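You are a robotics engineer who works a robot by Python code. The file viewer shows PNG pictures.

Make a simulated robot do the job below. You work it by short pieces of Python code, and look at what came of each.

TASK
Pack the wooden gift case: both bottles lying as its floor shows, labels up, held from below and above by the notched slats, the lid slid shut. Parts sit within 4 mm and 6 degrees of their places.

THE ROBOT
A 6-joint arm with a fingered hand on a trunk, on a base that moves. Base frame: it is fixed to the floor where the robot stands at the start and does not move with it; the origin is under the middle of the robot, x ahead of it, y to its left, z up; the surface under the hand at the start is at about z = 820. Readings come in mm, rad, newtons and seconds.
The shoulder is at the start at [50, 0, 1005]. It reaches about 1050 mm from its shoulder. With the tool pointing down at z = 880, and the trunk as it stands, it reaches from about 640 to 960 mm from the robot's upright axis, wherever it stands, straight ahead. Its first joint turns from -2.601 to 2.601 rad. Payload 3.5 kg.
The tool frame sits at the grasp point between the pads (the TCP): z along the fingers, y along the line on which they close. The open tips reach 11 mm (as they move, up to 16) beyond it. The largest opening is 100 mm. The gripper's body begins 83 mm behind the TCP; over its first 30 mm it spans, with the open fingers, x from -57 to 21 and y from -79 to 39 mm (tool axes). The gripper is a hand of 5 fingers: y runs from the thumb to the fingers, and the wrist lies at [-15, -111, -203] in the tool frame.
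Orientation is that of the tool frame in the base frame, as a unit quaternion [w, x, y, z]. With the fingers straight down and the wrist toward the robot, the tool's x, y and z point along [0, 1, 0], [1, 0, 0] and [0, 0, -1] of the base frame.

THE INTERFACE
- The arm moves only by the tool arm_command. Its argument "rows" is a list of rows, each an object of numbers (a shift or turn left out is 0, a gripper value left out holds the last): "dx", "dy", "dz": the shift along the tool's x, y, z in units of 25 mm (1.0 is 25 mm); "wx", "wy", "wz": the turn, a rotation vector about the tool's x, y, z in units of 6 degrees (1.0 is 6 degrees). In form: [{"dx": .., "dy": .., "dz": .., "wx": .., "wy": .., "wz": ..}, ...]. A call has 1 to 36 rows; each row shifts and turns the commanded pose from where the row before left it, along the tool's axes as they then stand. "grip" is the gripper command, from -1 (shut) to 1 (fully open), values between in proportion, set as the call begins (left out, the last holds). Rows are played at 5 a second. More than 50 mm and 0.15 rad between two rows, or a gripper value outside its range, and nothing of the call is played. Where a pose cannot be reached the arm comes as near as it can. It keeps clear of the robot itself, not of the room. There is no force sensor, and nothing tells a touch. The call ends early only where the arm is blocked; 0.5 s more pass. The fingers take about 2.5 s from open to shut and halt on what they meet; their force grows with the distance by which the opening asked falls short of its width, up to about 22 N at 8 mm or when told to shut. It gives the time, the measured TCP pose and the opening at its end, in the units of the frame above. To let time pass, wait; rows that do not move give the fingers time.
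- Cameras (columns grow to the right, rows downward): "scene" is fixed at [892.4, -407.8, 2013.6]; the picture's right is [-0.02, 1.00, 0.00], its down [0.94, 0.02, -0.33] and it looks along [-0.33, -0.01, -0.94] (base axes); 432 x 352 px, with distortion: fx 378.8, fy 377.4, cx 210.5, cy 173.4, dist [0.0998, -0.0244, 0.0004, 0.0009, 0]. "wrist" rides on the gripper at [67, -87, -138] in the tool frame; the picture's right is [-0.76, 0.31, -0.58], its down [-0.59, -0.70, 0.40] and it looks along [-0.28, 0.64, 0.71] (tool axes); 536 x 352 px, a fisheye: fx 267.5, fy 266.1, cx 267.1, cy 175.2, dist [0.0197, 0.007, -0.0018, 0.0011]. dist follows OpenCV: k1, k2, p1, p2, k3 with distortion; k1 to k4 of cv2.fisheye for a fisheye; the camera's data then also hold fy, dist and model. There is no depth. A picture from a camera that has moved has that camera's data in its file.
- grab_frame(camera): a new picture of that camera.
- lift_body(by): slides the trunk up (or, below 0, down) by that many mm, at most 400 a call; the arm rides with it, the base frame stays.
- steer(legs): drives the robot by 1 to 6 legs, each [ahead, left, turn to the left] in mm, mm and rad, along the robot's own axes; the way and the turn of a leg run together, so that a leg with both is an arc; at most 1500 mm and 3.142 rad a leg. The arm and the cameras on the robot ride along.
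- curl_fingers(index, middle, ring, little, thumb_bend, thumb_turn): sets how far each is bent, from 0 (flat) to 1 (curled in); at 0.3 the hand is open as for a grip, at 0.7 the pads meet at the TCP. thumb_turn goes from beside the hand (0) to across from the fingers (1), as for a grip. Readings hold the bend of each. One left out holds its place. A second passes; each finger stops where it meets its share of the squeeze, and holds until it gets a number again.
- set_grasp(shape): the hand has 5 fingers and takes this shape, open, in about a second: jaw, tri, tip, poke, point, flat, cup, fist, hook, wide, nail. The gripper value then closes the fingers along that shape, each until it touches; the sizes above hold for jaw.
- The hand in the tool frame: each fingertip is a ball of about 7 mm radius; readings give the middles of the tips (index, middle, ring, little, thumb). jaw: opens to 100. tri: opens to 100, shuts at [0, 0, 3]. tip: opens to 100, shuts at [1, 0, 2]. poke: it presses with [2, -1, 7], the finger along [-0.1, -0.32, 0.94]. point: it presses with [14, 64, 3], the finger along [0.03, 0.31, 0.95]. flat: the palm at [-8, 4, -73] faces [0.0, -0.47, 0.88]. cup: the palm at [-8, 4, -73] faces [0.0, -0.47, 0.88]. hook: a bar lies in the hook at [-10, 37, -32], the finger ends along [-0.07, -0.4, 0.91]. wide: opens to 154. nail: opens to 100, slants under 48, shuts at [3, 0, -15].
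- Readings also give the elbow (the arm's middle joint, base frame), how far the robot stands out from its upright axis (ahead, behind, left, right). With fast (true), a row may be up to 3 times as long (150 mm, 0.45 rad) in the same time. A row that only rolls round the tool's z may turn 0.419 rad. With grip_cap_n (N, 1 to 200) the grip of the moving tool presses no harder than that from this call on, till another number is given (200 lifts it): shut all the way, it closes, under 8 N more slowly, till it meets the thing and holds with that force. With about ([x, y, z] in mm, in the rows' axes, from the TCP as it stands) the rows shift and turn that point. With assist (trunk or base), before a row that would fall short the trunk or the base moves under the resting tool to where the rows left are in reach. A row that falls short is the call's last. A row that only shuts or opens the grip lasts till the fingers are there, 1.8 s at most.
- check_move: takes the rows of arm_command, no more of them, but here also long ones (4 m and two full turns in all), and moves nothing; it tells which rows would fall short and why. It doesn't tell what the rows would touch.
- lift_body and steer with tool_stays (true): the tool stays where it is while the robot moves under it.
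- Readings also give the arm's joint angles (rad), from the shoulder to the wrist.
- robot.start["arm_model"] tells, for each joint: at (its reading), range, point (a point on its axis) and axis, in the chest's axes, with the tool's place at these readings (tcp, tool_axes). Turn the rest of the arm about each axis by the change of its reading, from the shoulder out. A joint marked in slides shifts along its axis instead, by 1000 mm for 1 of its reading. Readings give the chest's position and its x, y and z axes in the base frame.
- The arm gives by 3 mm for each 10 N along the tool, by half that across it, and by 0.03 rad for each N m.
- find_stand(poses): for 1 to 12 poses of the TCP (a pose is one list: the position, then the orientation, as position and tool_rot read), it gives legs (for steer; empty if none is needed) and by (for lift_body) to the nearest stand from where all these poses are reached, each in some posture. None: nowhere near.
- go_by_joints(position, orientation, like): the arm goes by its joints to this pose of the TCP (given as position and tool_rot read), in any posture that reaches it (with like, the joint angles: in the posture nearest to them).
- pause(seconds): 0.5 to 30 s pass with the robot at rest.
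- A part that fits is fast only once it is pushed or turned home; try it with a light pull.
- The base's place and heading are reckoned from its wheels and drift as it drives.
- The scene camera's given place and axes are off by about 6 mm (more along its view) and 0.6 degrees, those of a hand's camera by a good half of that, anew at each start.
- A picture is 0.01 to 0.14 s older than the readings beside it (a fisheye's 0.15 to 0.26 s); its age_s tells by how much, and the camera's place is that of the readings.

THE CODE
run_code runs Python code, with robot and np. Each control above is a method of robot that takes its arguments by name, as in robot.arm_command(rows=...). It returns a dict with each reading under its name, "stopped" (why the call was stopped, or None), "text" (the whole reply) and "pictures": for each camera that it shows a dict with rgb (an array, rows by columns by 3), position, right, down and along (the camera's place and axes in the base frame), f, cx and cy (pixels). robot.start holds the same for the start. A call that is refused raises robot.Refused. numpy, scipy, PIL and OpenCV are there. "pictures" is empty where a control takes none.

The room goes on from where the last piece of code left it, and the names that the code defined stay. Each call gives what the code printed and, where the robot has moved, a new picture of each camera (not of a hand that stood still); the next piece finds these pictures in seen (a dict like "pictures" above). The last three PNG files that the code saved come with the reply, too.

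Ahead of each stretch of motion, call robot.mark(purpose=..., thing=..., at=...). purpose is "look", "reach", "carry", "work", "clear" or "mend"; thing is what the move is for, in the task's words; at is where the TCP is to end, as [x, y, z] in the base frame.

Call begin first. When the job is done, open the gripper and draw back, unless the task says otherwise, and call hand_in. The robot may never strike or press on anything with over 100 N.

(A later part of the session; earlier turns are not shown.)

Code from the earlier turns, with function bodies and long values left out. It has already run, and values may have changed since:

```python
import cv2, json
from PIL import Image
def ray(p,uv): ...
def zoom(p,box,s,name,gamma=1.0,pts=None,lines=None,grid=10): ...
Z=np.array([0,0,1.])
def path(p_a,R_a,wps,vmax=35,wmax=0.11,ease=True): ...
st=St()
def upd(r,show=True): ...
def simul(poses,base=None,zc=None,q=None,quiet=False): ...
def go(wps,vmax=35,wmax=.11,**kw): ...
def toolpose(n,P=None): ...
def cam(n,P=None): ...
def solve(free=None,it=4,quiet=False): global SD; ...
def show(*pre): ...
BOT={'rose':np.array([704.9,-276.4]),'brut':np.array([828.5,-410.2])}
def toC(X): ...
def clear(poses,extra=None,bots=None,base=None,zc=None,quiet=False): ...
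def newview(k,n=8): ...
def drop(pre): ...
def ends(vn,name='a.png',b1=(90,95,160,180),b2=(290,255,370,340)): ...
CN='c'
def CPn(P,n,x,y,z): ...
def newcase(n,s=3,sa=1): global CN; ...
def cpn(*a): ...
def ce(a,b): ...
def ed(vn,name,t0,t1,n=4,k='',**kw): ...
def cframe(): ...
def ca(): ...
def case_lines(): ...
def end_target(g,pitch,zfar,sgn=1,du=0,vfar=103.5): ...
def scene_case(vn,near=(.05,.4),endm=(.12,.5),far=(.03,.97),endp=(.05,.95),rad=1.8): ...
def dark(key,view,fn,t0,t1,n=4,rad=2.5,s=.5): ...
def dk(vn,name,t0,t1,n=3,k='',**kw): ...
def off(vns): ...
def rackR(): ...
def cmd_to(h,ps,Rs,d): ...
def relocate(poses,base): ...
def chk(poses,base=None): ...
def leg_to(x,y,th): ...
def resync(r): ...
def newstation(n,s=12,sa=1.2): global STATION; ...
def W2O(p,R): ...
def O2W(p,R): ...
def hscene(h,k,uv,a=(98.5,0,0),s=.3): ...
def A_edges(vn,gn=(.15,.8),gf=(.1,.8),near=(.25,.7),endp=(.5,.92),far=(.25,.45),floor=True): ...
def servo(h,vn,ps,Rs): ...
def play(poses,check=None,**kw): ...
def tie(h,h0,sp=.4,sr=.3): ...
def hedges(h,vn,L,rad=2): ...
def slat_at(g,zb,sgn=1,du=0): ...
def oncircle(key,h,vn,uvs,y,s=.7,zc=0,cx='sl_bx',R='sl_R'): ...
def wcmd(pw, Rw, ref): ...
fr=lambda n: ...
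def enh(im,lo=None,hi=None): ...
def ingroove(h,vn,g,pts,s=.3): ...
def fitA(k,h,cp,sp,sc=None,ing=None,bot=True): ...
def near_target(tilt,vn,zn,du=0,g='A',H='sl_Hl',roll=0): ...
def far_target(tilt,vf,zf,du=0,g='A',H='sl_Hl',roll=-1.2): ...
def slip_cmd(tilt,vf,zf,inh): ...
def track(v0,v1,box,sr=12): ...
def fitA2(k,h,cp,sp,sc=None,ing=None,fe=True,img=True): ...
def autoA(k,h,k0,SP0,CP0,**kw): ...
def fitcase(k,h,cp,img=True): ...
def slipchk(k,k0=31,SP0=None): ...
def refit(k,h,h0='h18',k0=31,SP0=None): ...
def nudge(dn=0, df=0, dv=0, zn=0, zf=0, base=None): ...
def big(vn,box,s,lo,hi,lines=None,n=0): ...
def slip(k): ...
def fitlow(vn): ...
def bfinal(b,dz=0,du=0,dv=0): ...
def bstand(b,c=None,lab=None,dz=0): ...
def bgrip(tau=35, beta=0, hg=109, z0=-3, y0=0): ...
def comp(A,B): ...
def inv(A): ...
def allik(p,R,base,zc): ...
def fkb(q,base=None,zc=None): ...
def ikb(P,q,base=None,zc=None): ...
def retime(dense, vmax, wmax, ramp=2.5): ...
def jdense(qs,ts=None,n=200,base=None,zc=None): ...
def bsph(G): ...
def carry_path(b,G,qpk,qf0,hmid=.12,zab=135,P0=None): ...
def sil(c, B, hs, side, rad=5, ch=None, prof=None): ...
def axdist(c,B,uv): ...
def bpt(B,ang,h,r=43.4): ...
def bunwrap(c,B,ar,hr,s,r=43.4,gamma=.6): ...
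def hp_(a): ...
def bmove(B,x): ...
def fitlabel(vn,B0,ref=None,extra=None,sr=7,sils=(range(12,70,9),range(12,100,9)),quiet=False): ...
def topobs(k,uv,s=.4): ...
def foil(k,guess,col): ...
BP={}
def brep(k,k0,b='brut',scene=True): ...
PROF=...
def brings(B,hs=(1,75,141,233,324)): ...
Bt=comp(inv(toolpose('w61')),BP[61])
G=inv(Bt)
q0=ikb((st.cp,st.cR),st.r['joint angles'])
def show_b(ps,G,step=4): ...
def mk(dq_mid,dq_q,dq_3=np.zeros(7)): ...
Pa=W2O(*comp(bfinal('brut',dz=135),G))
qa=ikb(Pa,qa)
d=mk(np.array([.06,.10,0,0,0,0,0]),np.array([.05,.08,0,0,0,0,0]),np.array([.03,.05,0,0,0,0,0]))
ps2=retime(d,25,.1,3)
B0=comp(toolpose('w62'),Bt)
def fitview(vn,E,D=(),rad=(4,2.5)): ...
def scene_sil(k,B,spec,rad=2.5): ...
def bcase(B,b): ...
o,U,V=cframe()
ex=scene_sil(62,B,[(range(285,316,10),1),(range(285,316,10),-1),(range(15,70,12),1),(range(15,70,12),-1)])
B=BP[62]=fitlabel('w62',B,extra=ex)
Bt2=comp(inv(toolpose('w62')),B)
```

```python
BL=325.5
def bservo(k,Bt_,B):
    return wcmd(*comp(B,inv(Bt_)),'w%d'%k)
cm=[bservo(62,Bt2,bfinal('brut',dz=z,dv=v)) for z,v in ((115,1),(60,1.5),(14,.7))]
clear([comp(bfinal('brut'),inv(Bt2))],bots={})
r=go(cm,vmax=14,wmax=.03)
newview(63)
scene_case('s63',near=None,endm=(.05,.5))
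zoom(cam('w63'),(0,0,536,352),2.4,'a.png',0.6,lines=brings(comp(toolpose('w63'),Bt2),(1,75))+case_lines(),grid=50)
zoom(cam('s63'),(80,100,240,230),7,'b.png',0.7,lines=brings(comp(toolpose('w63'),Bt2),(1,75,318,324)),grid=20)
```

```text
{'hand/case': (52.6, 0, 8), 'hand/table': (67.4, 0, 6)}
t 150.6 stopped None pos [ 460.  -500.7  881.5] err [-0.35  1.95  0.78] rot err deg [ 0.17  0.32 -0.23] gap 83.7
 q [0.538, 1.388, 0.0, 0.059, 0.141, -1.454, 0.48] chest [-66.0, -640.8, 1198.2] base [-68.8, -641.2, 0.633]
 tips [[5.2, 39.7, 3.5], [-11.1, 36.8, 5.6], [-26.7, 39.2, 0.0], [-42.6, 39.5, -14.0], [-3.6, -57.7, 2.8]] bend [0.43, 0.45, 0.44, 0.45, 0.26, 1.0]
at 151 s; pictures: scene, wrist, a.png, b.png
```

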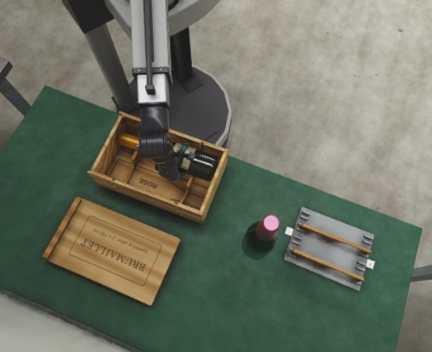

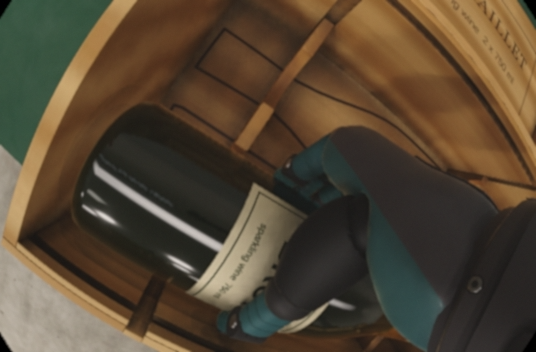

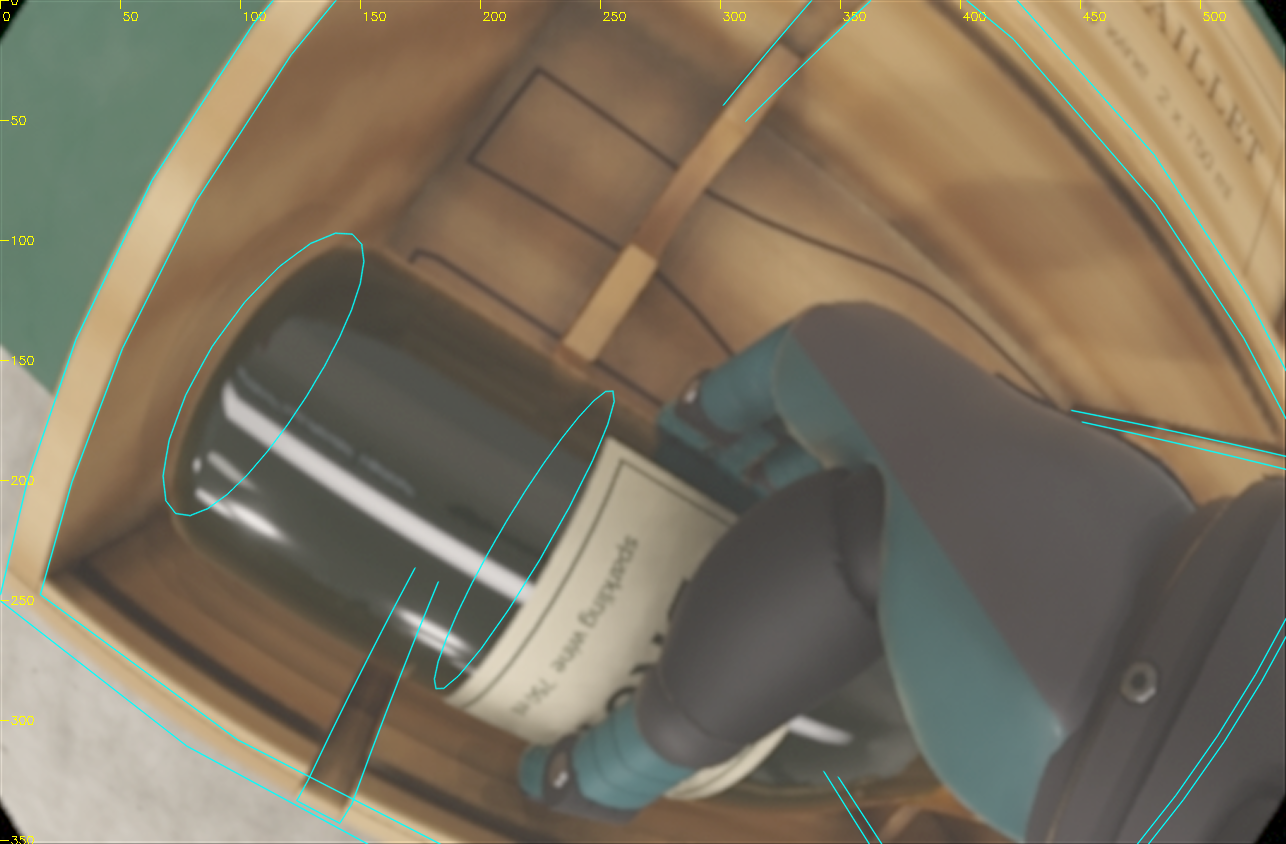

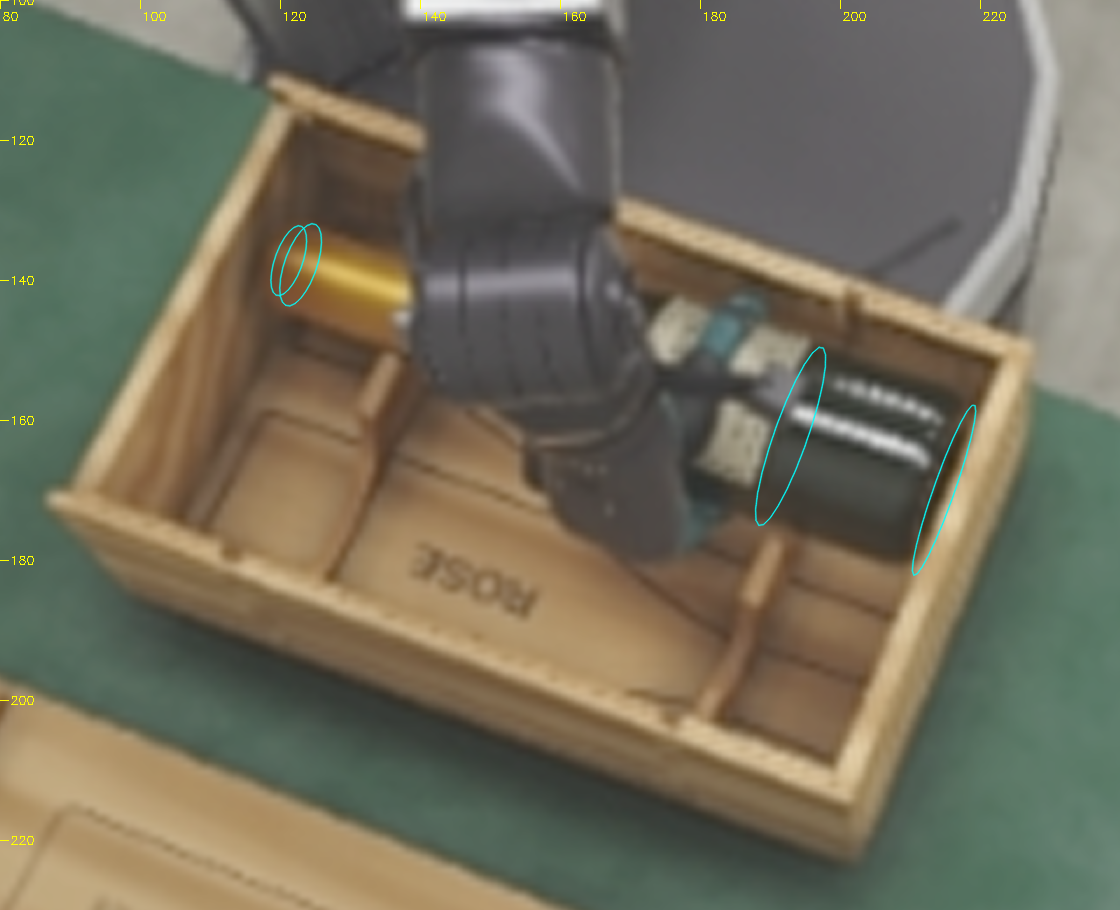

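```python
DN=[(('bo+bl','bv-nr+2','F'),('bo+bl','bv+nr-2','F')),(('bo+bl-4','bv+nr','F'),('bo+bl-35','bv+nr','F')),(('bo+bl-4','bv-nr','F'),('bo+bl-35','bv-nr','F')),(('bo+bl-6','-bv+br','F'),('bo+bl-45','-bv+br','F'))]
fitview('w63',[('endp',.5,.95),('endpi',.5,.93),('neari',.05,.2)],DN)
B=fitlabel('w63',comp(toolpose('w63'),Bt2)); bcase(B,'brut')
ex=scene_sil(63,B,[(range(285,312,8),1),(range(285,312,8),-1)])
B=BP[63]=fitlabel('w63',B,extra=ex); bcase(B,'brut'); print(ex(B).round(1))
Bt3=comp(inv(toolpose('w63')),B); print(Bt3[0]+107*Bt3[1][:,2],Bt3[1])
zoom(cam('w63'),(0,0,536,352),2.4,'a.png',0.6,lines=brings(B,(1,75))+case_lines(),grid=50)
zoom(cam('s63'),(105,115,155,165),18,'b.png',0.55,lines=brings(B,(280,318,325)),grid=10)
```

```text
[4, 4, 4, 3, 3, 2, 3]
c4_x=480.31±0.05  c4_y=-579.24±0.04  c4_a=-19.35±0.02  w63tx=-2.55±0.20  w63wx=-0.11±0.11  w63ty=-1.05±0.22  w63wy=0.19±0.10  w63tz=1.08±0.25  w63wz=-0.10±0.10
w63 patches 7 sil [7, 10] rms 0.59
base [160.99 -53.26  72.01] at big slat [100.   -52.47  72.23] at small [-101.98  -49.84   72.98] label tilt toward +v 1.1 target base [163.38 -48.8   57.6 ]
scene sil [4, 4]
w63 patches 7 sil [7, 10] rms 0.86
base [161.24 -53.83  72.63] at big slat [100.27 -52.2   72.01] at small [-101.65  -46.78   69.98] label tilt toward +v -0.3 target base [163.38 -48.8   57.6 ]
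[-1.7 -0.7  0.2 -0.1  0.6  0.   0.3  0.1]
[-3.63 -9.52 -3.66] [[ 0.08 -0.11 -0.99]
 [-0.7  -0.71  0.03]
 [-0.71  0.69 -0.13]]
at 151 s; pictures: a.png, b.png
```

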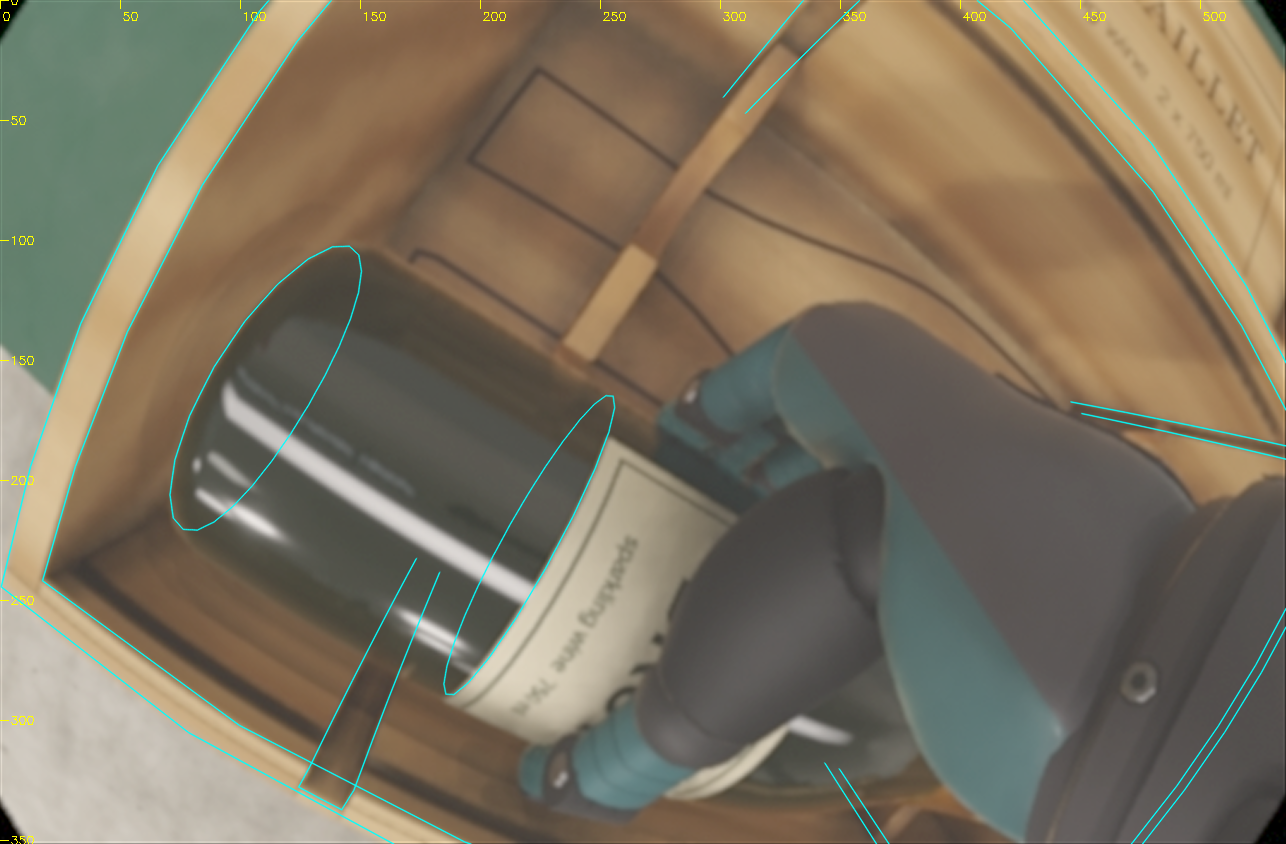

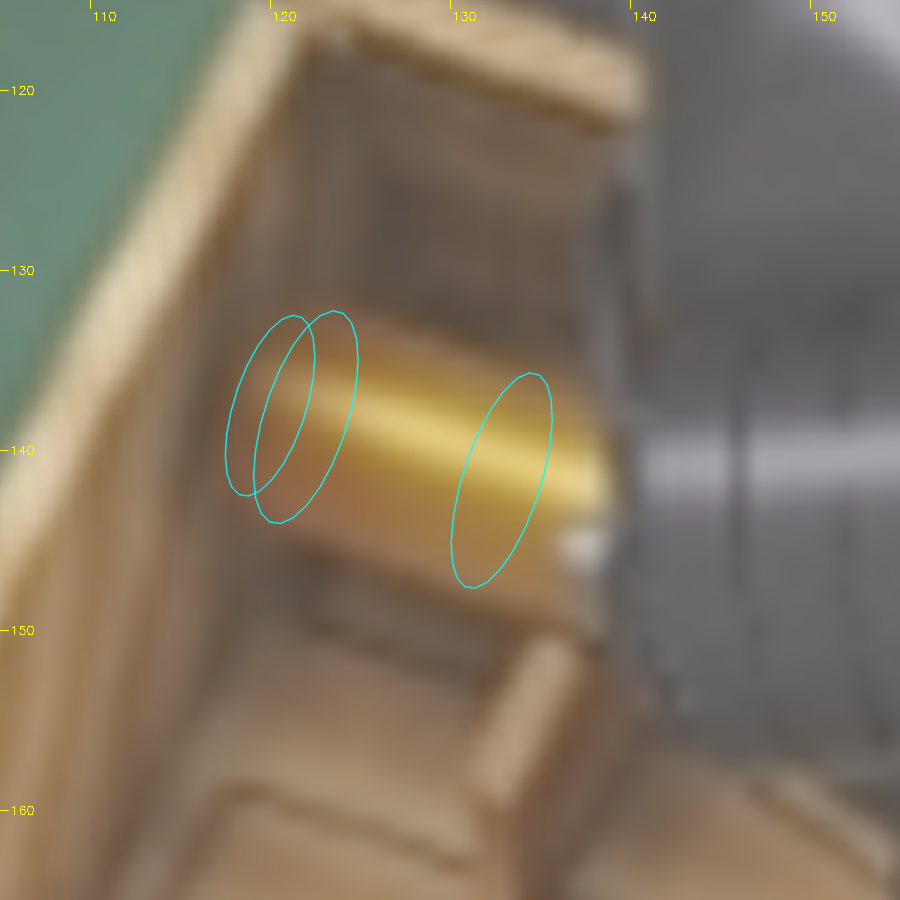

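```python
cm=[bservo(63,Bt3,bfinal('brut',dz=z,dv=-.4)) for z in (11,4,-3)]
r=go(cm,vmax=3.5,wmax=.012)
newview(64)
scene_case('s64',near=None,endm=(.05,.5))
fitview('w64',[('endp',.5,.95),('endpi',.5,.93),('neari',.05,.2)],DN)
B=fitlabel('w64',comp(toolpose('w64'),Bt3)); bcase(B,'brut')
ex=scene_sil(64,B,[(range(285,312,8),1),(range(285,312,8),-1)])
B=BP[64]=fitlabel('w64',B,extra=ex); bcase(B,'brut')
Bt4=comp(inv(toolpose('w64')),B); print(Bt4[0]+107*Bt4[1][:,2],Bt4[1])
zoom(cam('w64'),(0,0,536,352),2.4,'a.png',0.6,lines=brings(B,(1,75))+case_lines(),grid=50)
zoom(cam('s64'),(80,100,240,230),7,'b.png',0.7,lines=brings(bfinal('brut'),(1,75,318,324)),grid=20)
```

```text
t 152.6 stopped None pos [ 462.4 -501.3  868.2] err [-0.26  0.14  4.5 ] rot err deg [ 0.06  0.01 -0.24] gap 83.7
 q [0.536, 1.365, 0.0, 0.065, 0.133, -1.436, 0.506] chest [-66.0, -641.7, 1200.7] base [-68.8, -641.2, 0.633]
 tips [[5.2, 37.8, 3.9], [-11.3, 34.7, 5.8], [-28.1, 35.9, 0.8], [-42.3, 36.7, -14.4], [-3.4, -60.8, 0.9]] bend [0.44, 0.47, 0.47, 0.48, 0.19, 1.0]
[2, 3, 3, 3, 3, 1, 3]
c4_x=480.33±0.05  c4_y=-579.24±0.04  c4_a=-19.34±0.02  w64tx=-2.00±0.21  w64wx=-0.25±0.11  w64ty=0.84±0.23  w64wy=0.18±0.11  w64tz=-1.45±0.24  w64wz=-0.12±0.11
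w64 patches 7 sil [2, 9] rms 0.8
base [165.21 -46.48  57.34] at big slat [104.23 -47.31  58.39] at small [-97.72 -50.08  61.89] label tilt toward +v 0.4 target base [163.38 -48.8   57.6 ]
scene sil [3, 4]
w64 patches 7 sil [7, 7] rms 1.1
base [163.91 -47.    54.39] at big slat [102.97 -46.74  56.97] at small [-98.85 -45.86  65.51] label tilt toward +v -1.5 target base [163.38 -48.8   57.6 ]
[ -3.15 -10.53  -6.42] [[ 0.11 -0.12 -0.99]
 [-0.72 -0.7   0.  ]
 [-0.69  0.71 -0.16]]
at 153 s; pictures: scene, wrist, a.png, b.png
```

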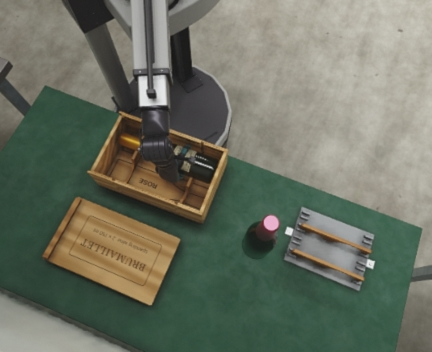

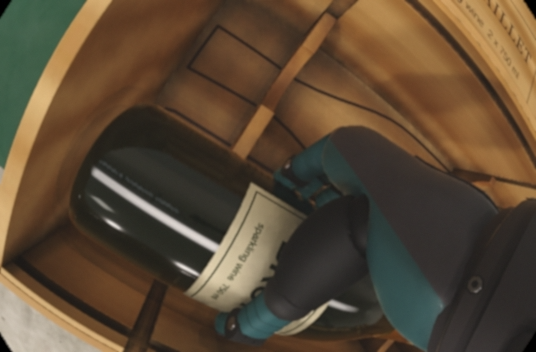

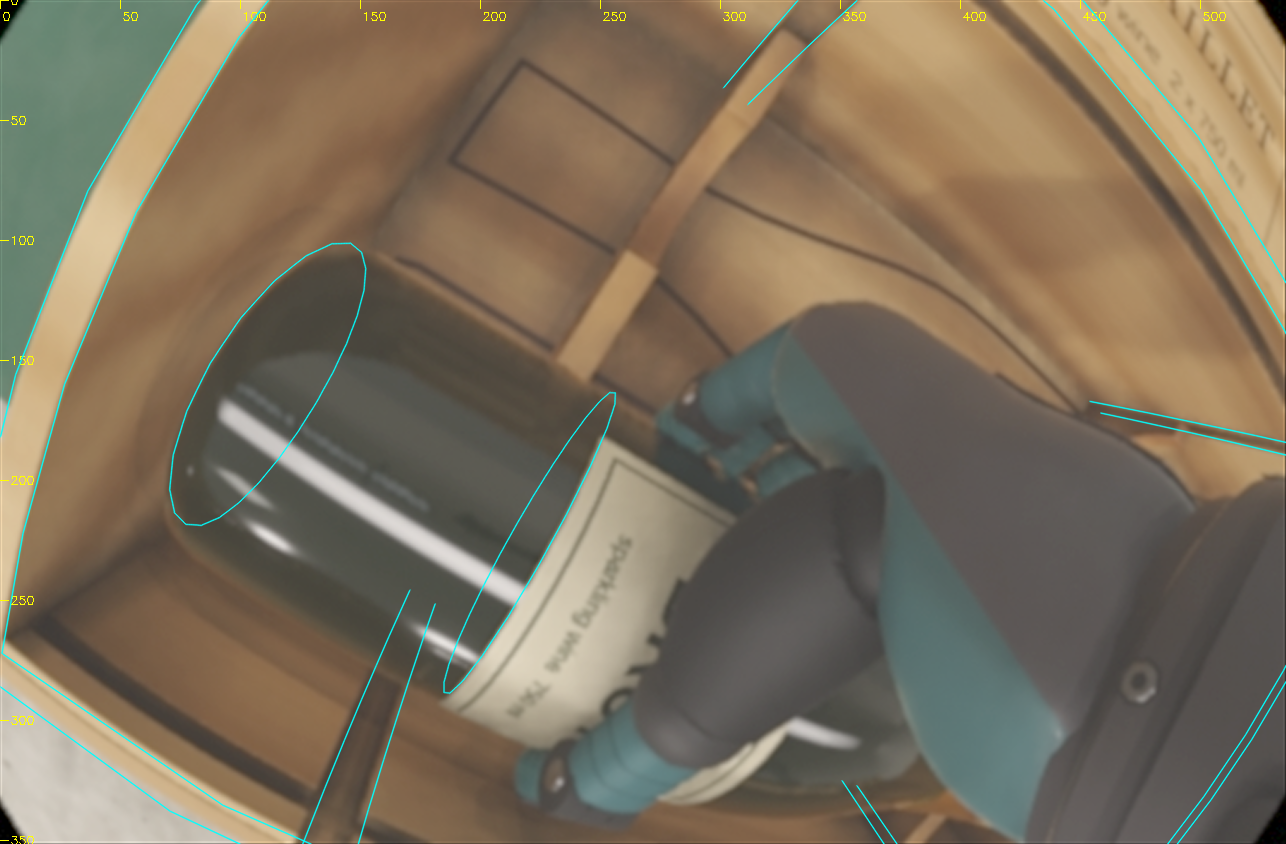

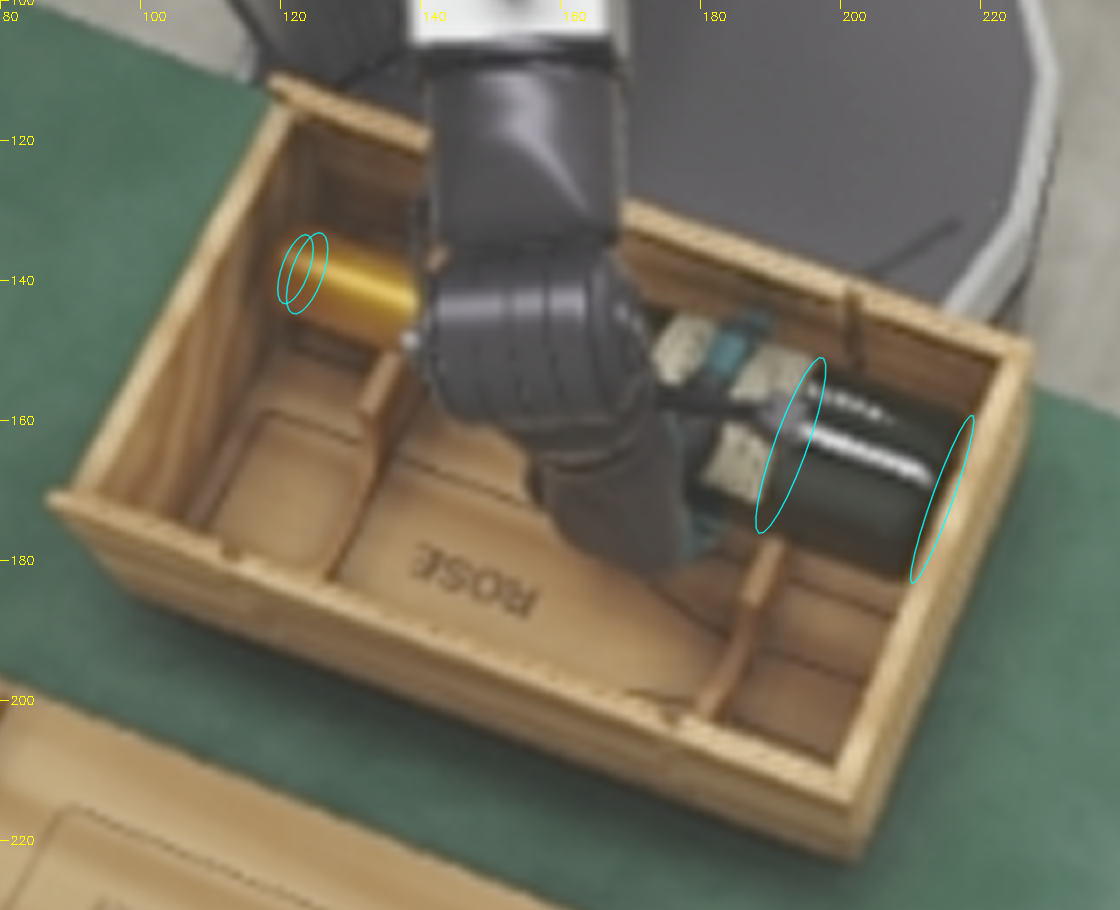

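```python
robot.mark(purpose='clear',thing='brut bottle',at=[float(x) for x in st.cp+3.5*Z])
r=play([(st.cp+3.5*Z,st.cR)])
upd(robot.curl_fingers(index=.405,middle=.425,ring=.42,little=.42,thumb_bend=.12,thumb_turn=1))
newview(65)
scene_case('s65',near=None,endm=(.05,.5))
fitview('w65',[('endp',.5,.9),('endpi',.5,.9),('neari',.05,.2)],DN)
B=BP[65]=fitlabel('w65',BP[64]); bcase(B,'brut')
Bt4=comp(inv(toolpose('w65')),B); print(Bt4[0]+107*Bt4[1][:,2],Bt4[1])
zoom(cam('w65'),(0,0,536,352),2.4,'a.png',0.6,lines=brings(bfinal('brut'),(1,75))+case_lines(),grid=50)
```

```text
t 153.2 stopped None pos [ 462.3 -501.3  868.6] err [-0.36  0.14  1.4 ] rot err deg [ 0.06  0.01 -0.24] gap 83.6
 q [0.536, 1.367, 0.0, 0.065, 0.133, -1.438, 0.508] chest [-65.6, -641.8, 1200.4] base [-68.8, -641.2, 0.633]
 tips [[5.2, 37.8, 3.9], [-11.3, 34.7, 5.8], [-28.1, 35.9, 0.8], [-42.3, 36.7, -14.4], [-3.4, -60.8, 0.9]] bend [0.44, 0.47, 0.47, 0.48, 0.19, 1.0]
t 154.5 stopped None pos [ 462.7 -501.9  866.6] err [ 0.04 -0.46 -0.6 ] rot err deg [-0.2   0.08 -0.48] gap 85.8
 q [0.534, 1.365, 0.0, 0.065, 0.129, -1.436, 0.513] chest [-65.8, -642.0, 1200.4] base [-68.8, -641.2, 0.633]
 tips [[5.2, 37.8, 3.9], [-11.2, 38.0, 7.5], [-28.3, 39.7, -0.2], [-41.9, 44.3, -15.9], [3.0, -62.3, 1.1]] bend [0.45, 0.45, 0.44, 0.42, 0.11, 0.96]
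[2, 3, 4, 3, 3, 3, 3]
c4_x=480.34±0.05  c4_y=-579.25±0.03  c4_a=-19.34±0.02  w65tx=-2.67±0.19  w65wx=-0.16±0.11  w65ty=-0.51±0.22  w65wy=0.14±0.11  w65tz=0.15±0.22  w65wz=-0.06±0.10
w65 patches 5 sil [5, 10] rms 1.17
base [163.74 -45.82  59.42] at big slat [102.78 -45.34  61.6 ] at small [-99.09 -43.77  68.8 ] label tilt toward +v -3.2 target base [163.38 -48.8   57.6 ]
[ -1.5  -11.57 -10.49] [[ 0.1  -0.13 -0.99]
 [-0.73 -0.68  0.01]
 [-0.67  0.72 -0.16]]
at 154 s; pictures: scene, wrist, a.png
```

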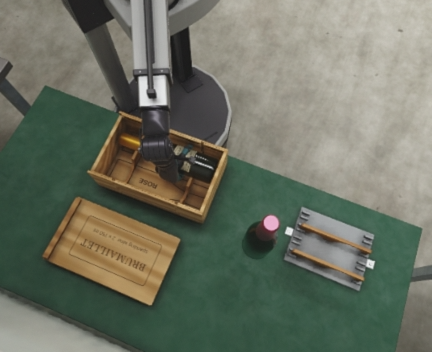

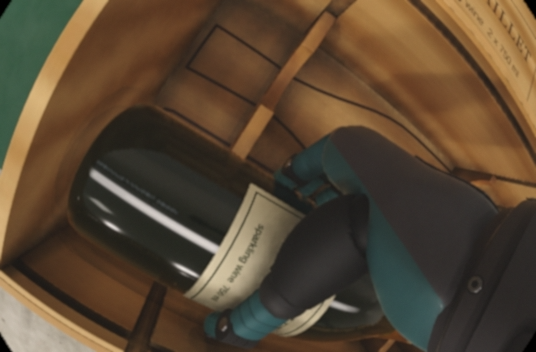

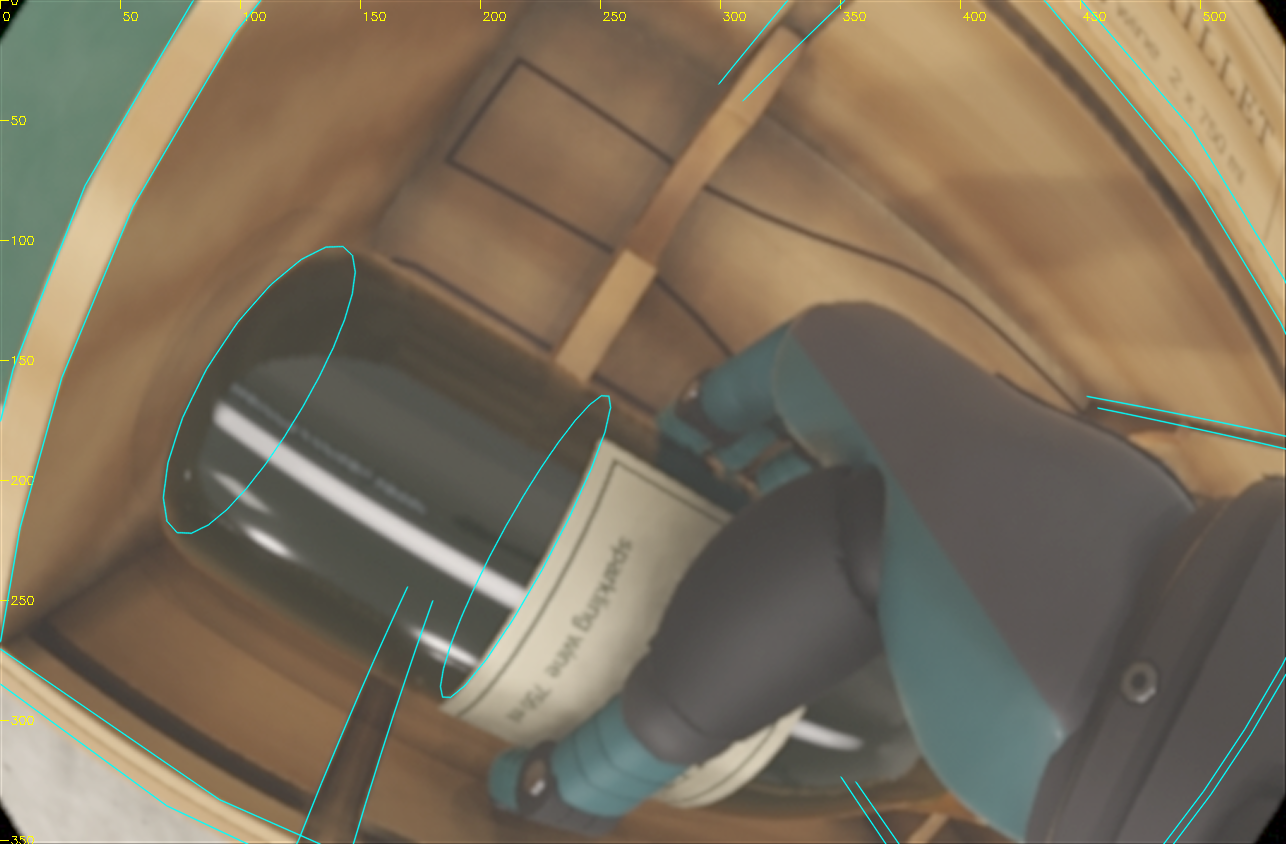

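```python
zt_=st.cR[:,2]
robot.mark(purpose='clear',thing='brut bottle',at=[float(x) for x in st.cp-55*zt_+60*Z])
r=play([(st.cp+1*Z-2*zt_,st.cR),(st.cp+1.2*Z-5*zt_,st.cR),(st.cp+1*Z-9*zt_,st.cR),(st.cp+.5*Z-12*zt_,st.cR)])
newview(66)
scene_case('s66',near=None,endm=(.05,.5))
fitview('w66',[('endp',.5,.9),('endpi',.5,.9),('neari',.05,.2)],DN)
def seated(B):
    return np.r_[(toC(B[0]+61*B[1][:,2])[1:]-[-48.8,57.2])/.5,(toC(B[0]+263*B[1][:,2])[1:]-[-48.8,57])/.8]
B=BP[66]=fitlabel('w66',bfinal('brut')); bcase(B,'brut')
B=fitlabel('w66',bfinal('brut'),extra=seated); bcase(B,'brut')
zoom(cam('w66'),(0,0,536,352),2.4,'a.png',0.6,lines=brings(bfinal('brut'),(1,75))+case_lines(),grid=50)
```

```text
t 156.4 stopped None pos [ 470.2 -505.8  877.1] err [ 0.22 -0.25  0.82] rot err deg [-0.23  0.19 -0.38] gap 92.3
 q [0.545, 1.384, 0.0, 0.07, 0.131, -1.457, 0.504] chest [-66.2, -641.8, 1200.5] base [-68.8, -641.2, 0.633]
 tips [[5.3, 43.8, 3.4], [-11.0, 41.4, 4.6], [-27.9, 42.1, -0.8], [-43.0, 41.5, -15.3], [2.4, -63.8, -0.4]] bend [0.41, 0.42, 0.42, 0.43, 0.1, 0.97]
[3, 4, 4, 3, 3, 1, 3]
c4_x=480.35±0.05  c4_y=-579.26±0.03  c4_a=-19.34±0.02  w66tx=-3.28±0.21  w66wx=-0.13±0.11  w66ty=-0.29±0.21  w66wy=0.16±0.11  w66tz=0.54±0.23  w66wz=-0.04±0.10
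w66 patches 9 sil [7, 10] rms 0.97
base [160.42 -49.89  52.15] at big slat [ 99.62 -49.77  57.15] at small [-101.7   -49.39   73.71] label tilt toward +v 2.0 target base [163.38 -48.8   57.6 ]
w66 patches 9 sil [7, 10] rms 1.96
base [161.97 -49.33  54.82] at big slat [101.02 -49.55  57.25] at small [-100.82  -50.26   65.27] label tilt toward +v 1.2 target base [163.38 -48.8   57.6 ]
at 156 s; pictures: scene, wrist, a.png
```

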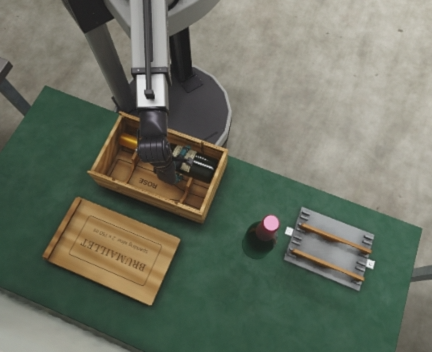

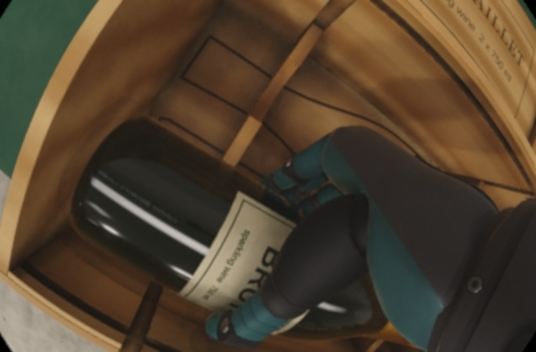

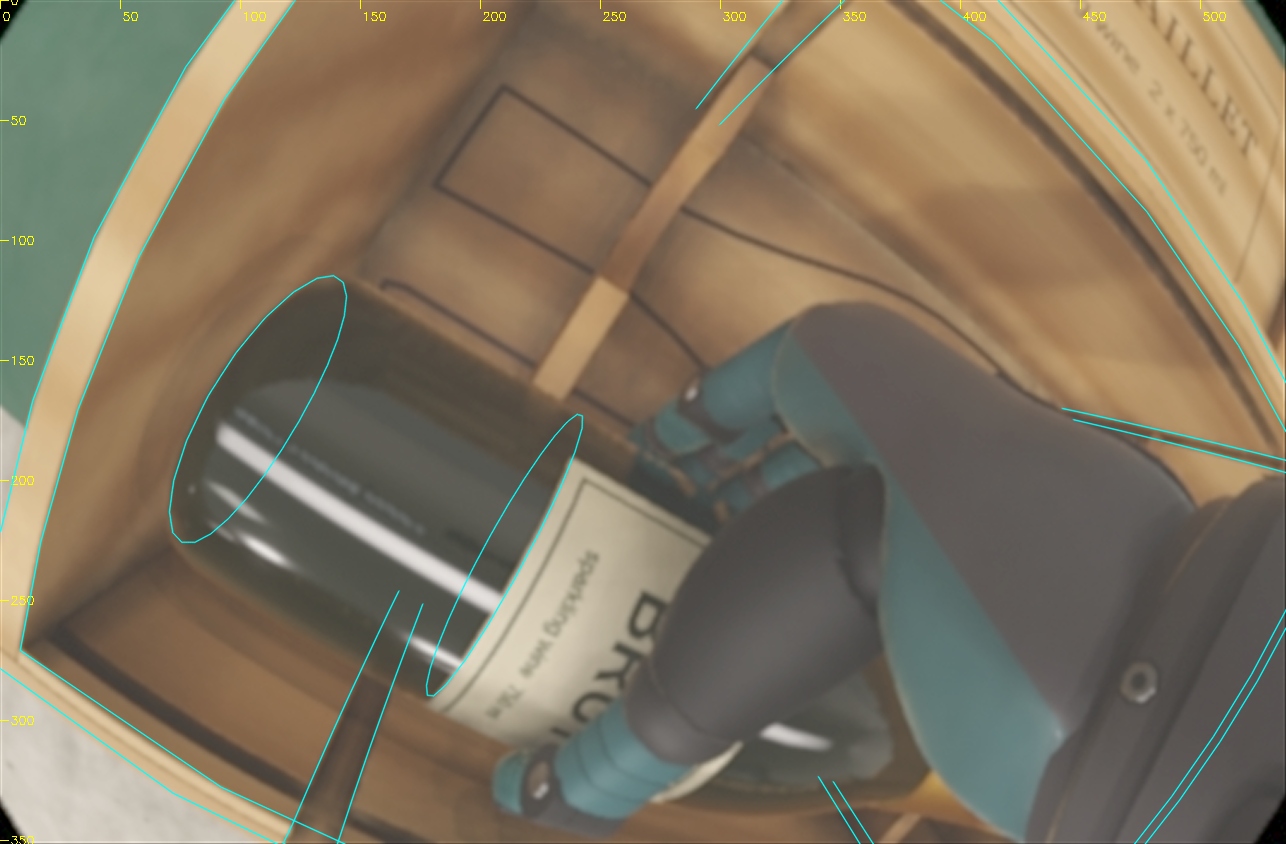

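```python
zt_=st.cR[:,2]
wp=[(st.cp-20*zt_,st.cR),(st.cp-32*zt_+22*Z,st.cR),(st.cp-36*zt_+135*Z,st.cR)]
ps=path(st.cp,st.cR,wp,22,.05); simul(ps); clear([O2W(*p) for p in ps],np.array([[-11,44,4,8],[-11,58,-38,9],[-28,54,-40,9],[2,-64,0,8]],float),bots={})
r=play(ps)
newview(67)
scene_case('s67',near=None,endm=(.05,.5))
zoom(cam('w67'),(0,0,536,352),2.4,'a.png',0.7,lines=brings(bfinal('brut'),(1,75,141,233,325))+case_lines(),grid=50)
zoom(cam('s67'),(80,100,240,230),7,'b.png',0.7,lines=brings(bfinal('brut'),(1,75,141,233,325)),grid=20)
for k in (27,30,42):
    tp,tR=toolpose('w%d'%k); c=cam('s%d'%k)
    uv={27:(201.3,185.5),30:(196.8,177.3),42:(200.3,183)}[k]; d=tR.T@ray(c,[uv])[0]; o_=tR.T@(c['position']-tp); print(k,o_+d*((-33-o_[2])/d[2]))
```

```text
n 10 min margins [2.   0.73 9.   0.31 2.73 0.26 2.49] min|q6| 1.46 end q [ 0.57  1.67  0.    0.09  0.13 -1.74  0.51] max step [0.01 0.04 0.   0.01 0.   0.04 0.01]
{'hand/case': (28.8, 2, 5), 'held/case': (19.6, 0, 3), 'held/table': (19.1, 0, 0)}
t 158.9 stopped None pos [ 492.3 -516.  1036.5] err [ 0.36  1.87 -0.51] rot err deg [-0.23  0.19 -0.38] gap 92.5
 q [0.567, 1.674, 0.0, 0.086, 0.129, -1.747, 0.52] chest [-66.2, -641.8, 1200.5] base [-68.8, -641.2, 0.633]
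 tips [[5.3, 43.8, 3.4], [-11.0, 41.4, 4.6], [-27.9, 42.1, -0.8], [-43.6, 43.5, -15.1], [2.4, -63.8, -0.4]] bend [0.4, 0.42, 0.42, 0.42, 0.1, 0.97]
27 [ -9.41  50.05 -33.  ]
30 [ -9.05  39.7  -33.  ]
42 [ -2.25  36.85 -33.  ]
at 159 s; pictures: scene, wrist, a.png, b.png
```

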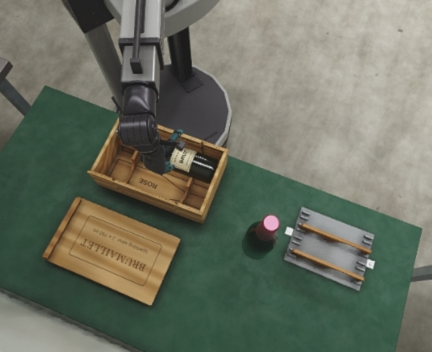

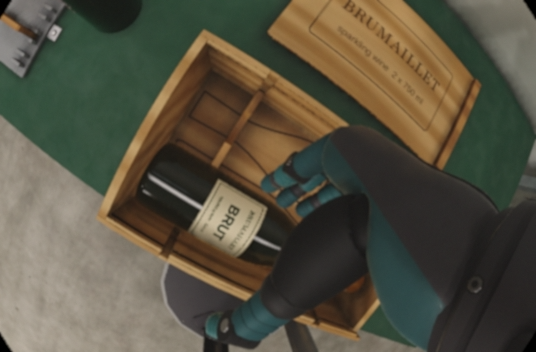

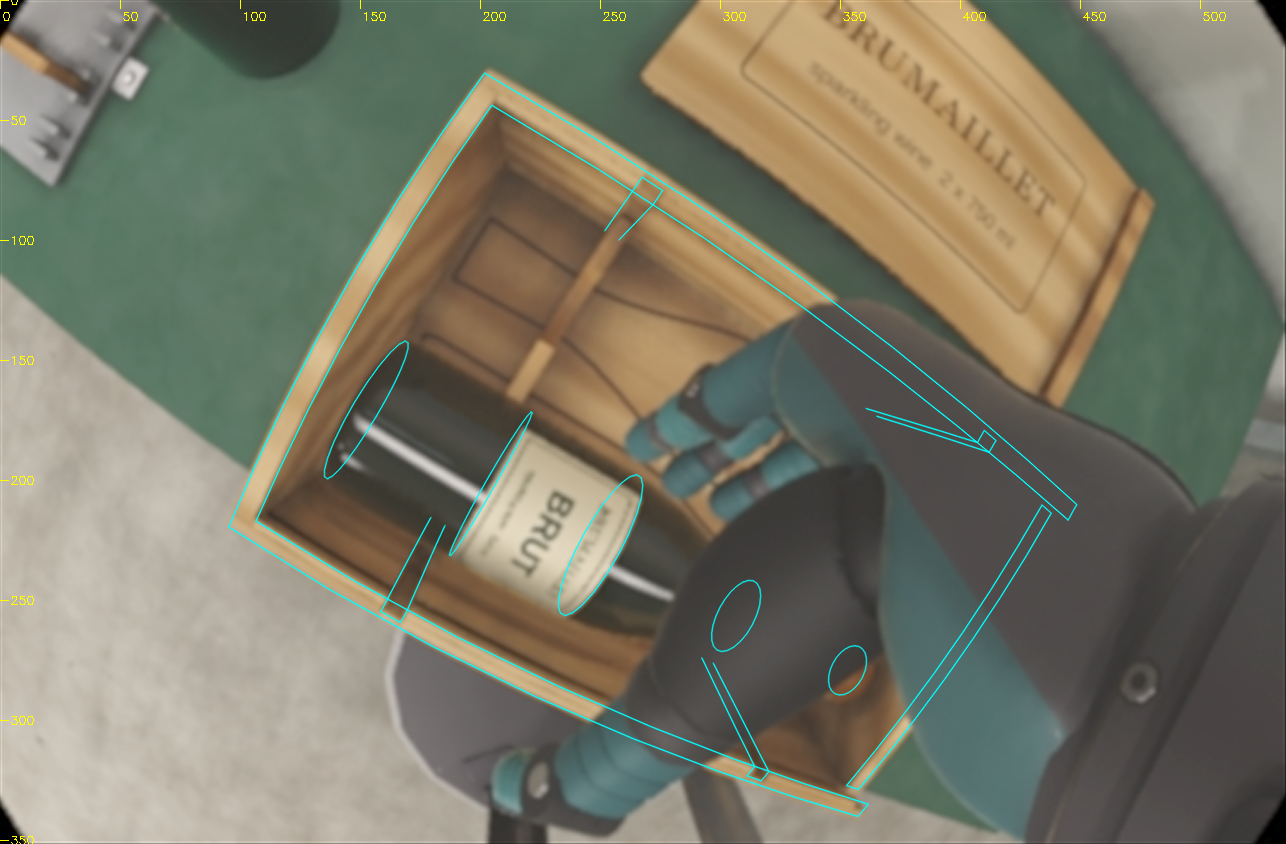

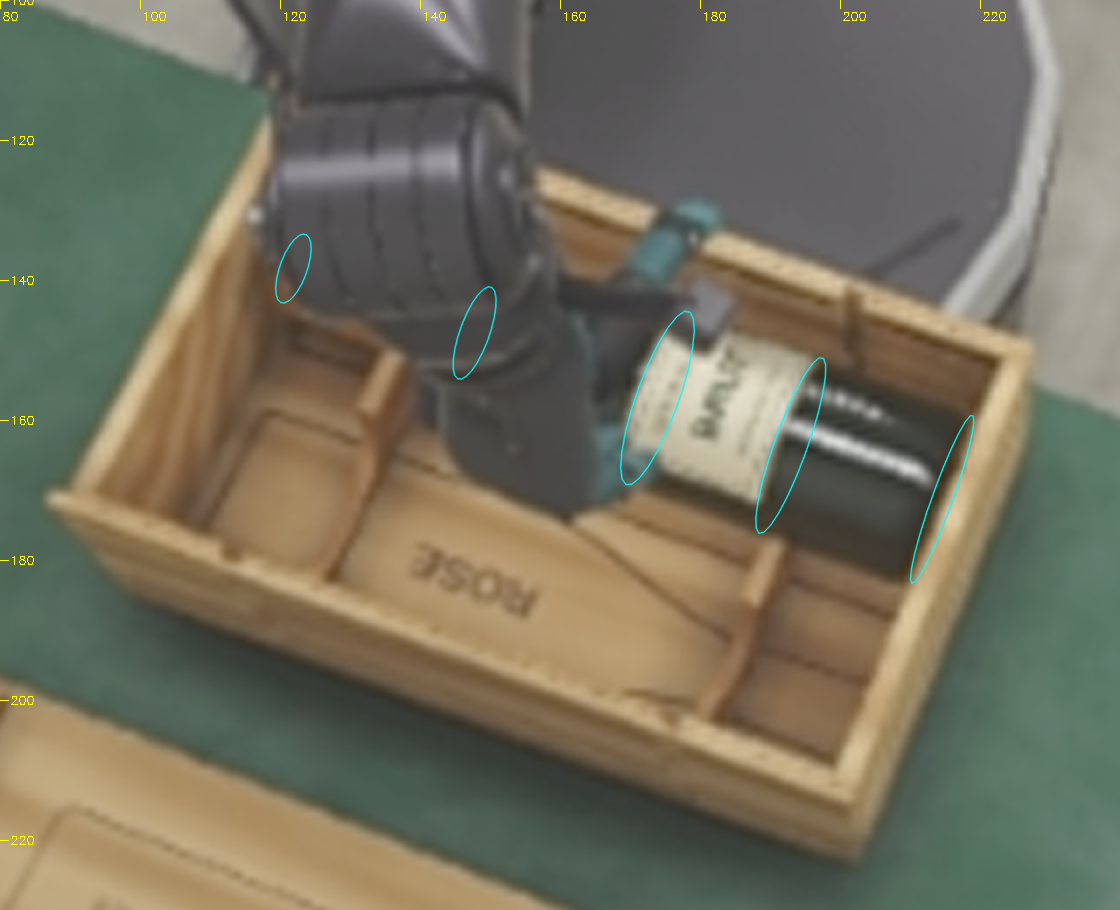

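```python
fitview('w67',[('endp',.08,.92),('endpi',.08,.9),('far',.06,.35),('near',.05,.35),('neari',.05,.35),('endm',.75,.92)],DN[:3])
def labshow(vn,B,name,ar=(-70,70),hr=(60,155),s=7):
    im=bunwrap(cam(vn),B,ar,hr,s,gamma=.9)
    for a in (-57.3,0,57.3): x=int((a-ar[0])*s); cv2.line(im,(x,0),(x,im.shape[0]),(0,255,255),1)
    for h in (74.5,140.5): y=int((hr[1]-h)*s); cv2.line(im,(0,y),(im.shape[1],y),(0,255,255),1)
    Image.fromarray(im).save(name); return im
labshow('w67',bfinal('brut'),'a.png'); labshow('s67',bfinal('brut'),'b.png'); labshow('w43',bstand('brut',np.array([832.8,-410.15]),-105.5),'c.png')
```

```text
[4, 4, 4, 3, 4, 4, 3, 3, 3]
c4_x=480.35±0.05  c4_y=-579.26±0.03  c4_a=-19.34±0.02  w67tx=-1.62±0.30  w67wx=-0.01±0.09  w67ty=-0.37±0.30  w67wy=0.04±0.10  w67tz=-1.67±0.29  w67wz=0.03±0.09
at 159 s; pictures: a.png, b.png, c.png
```

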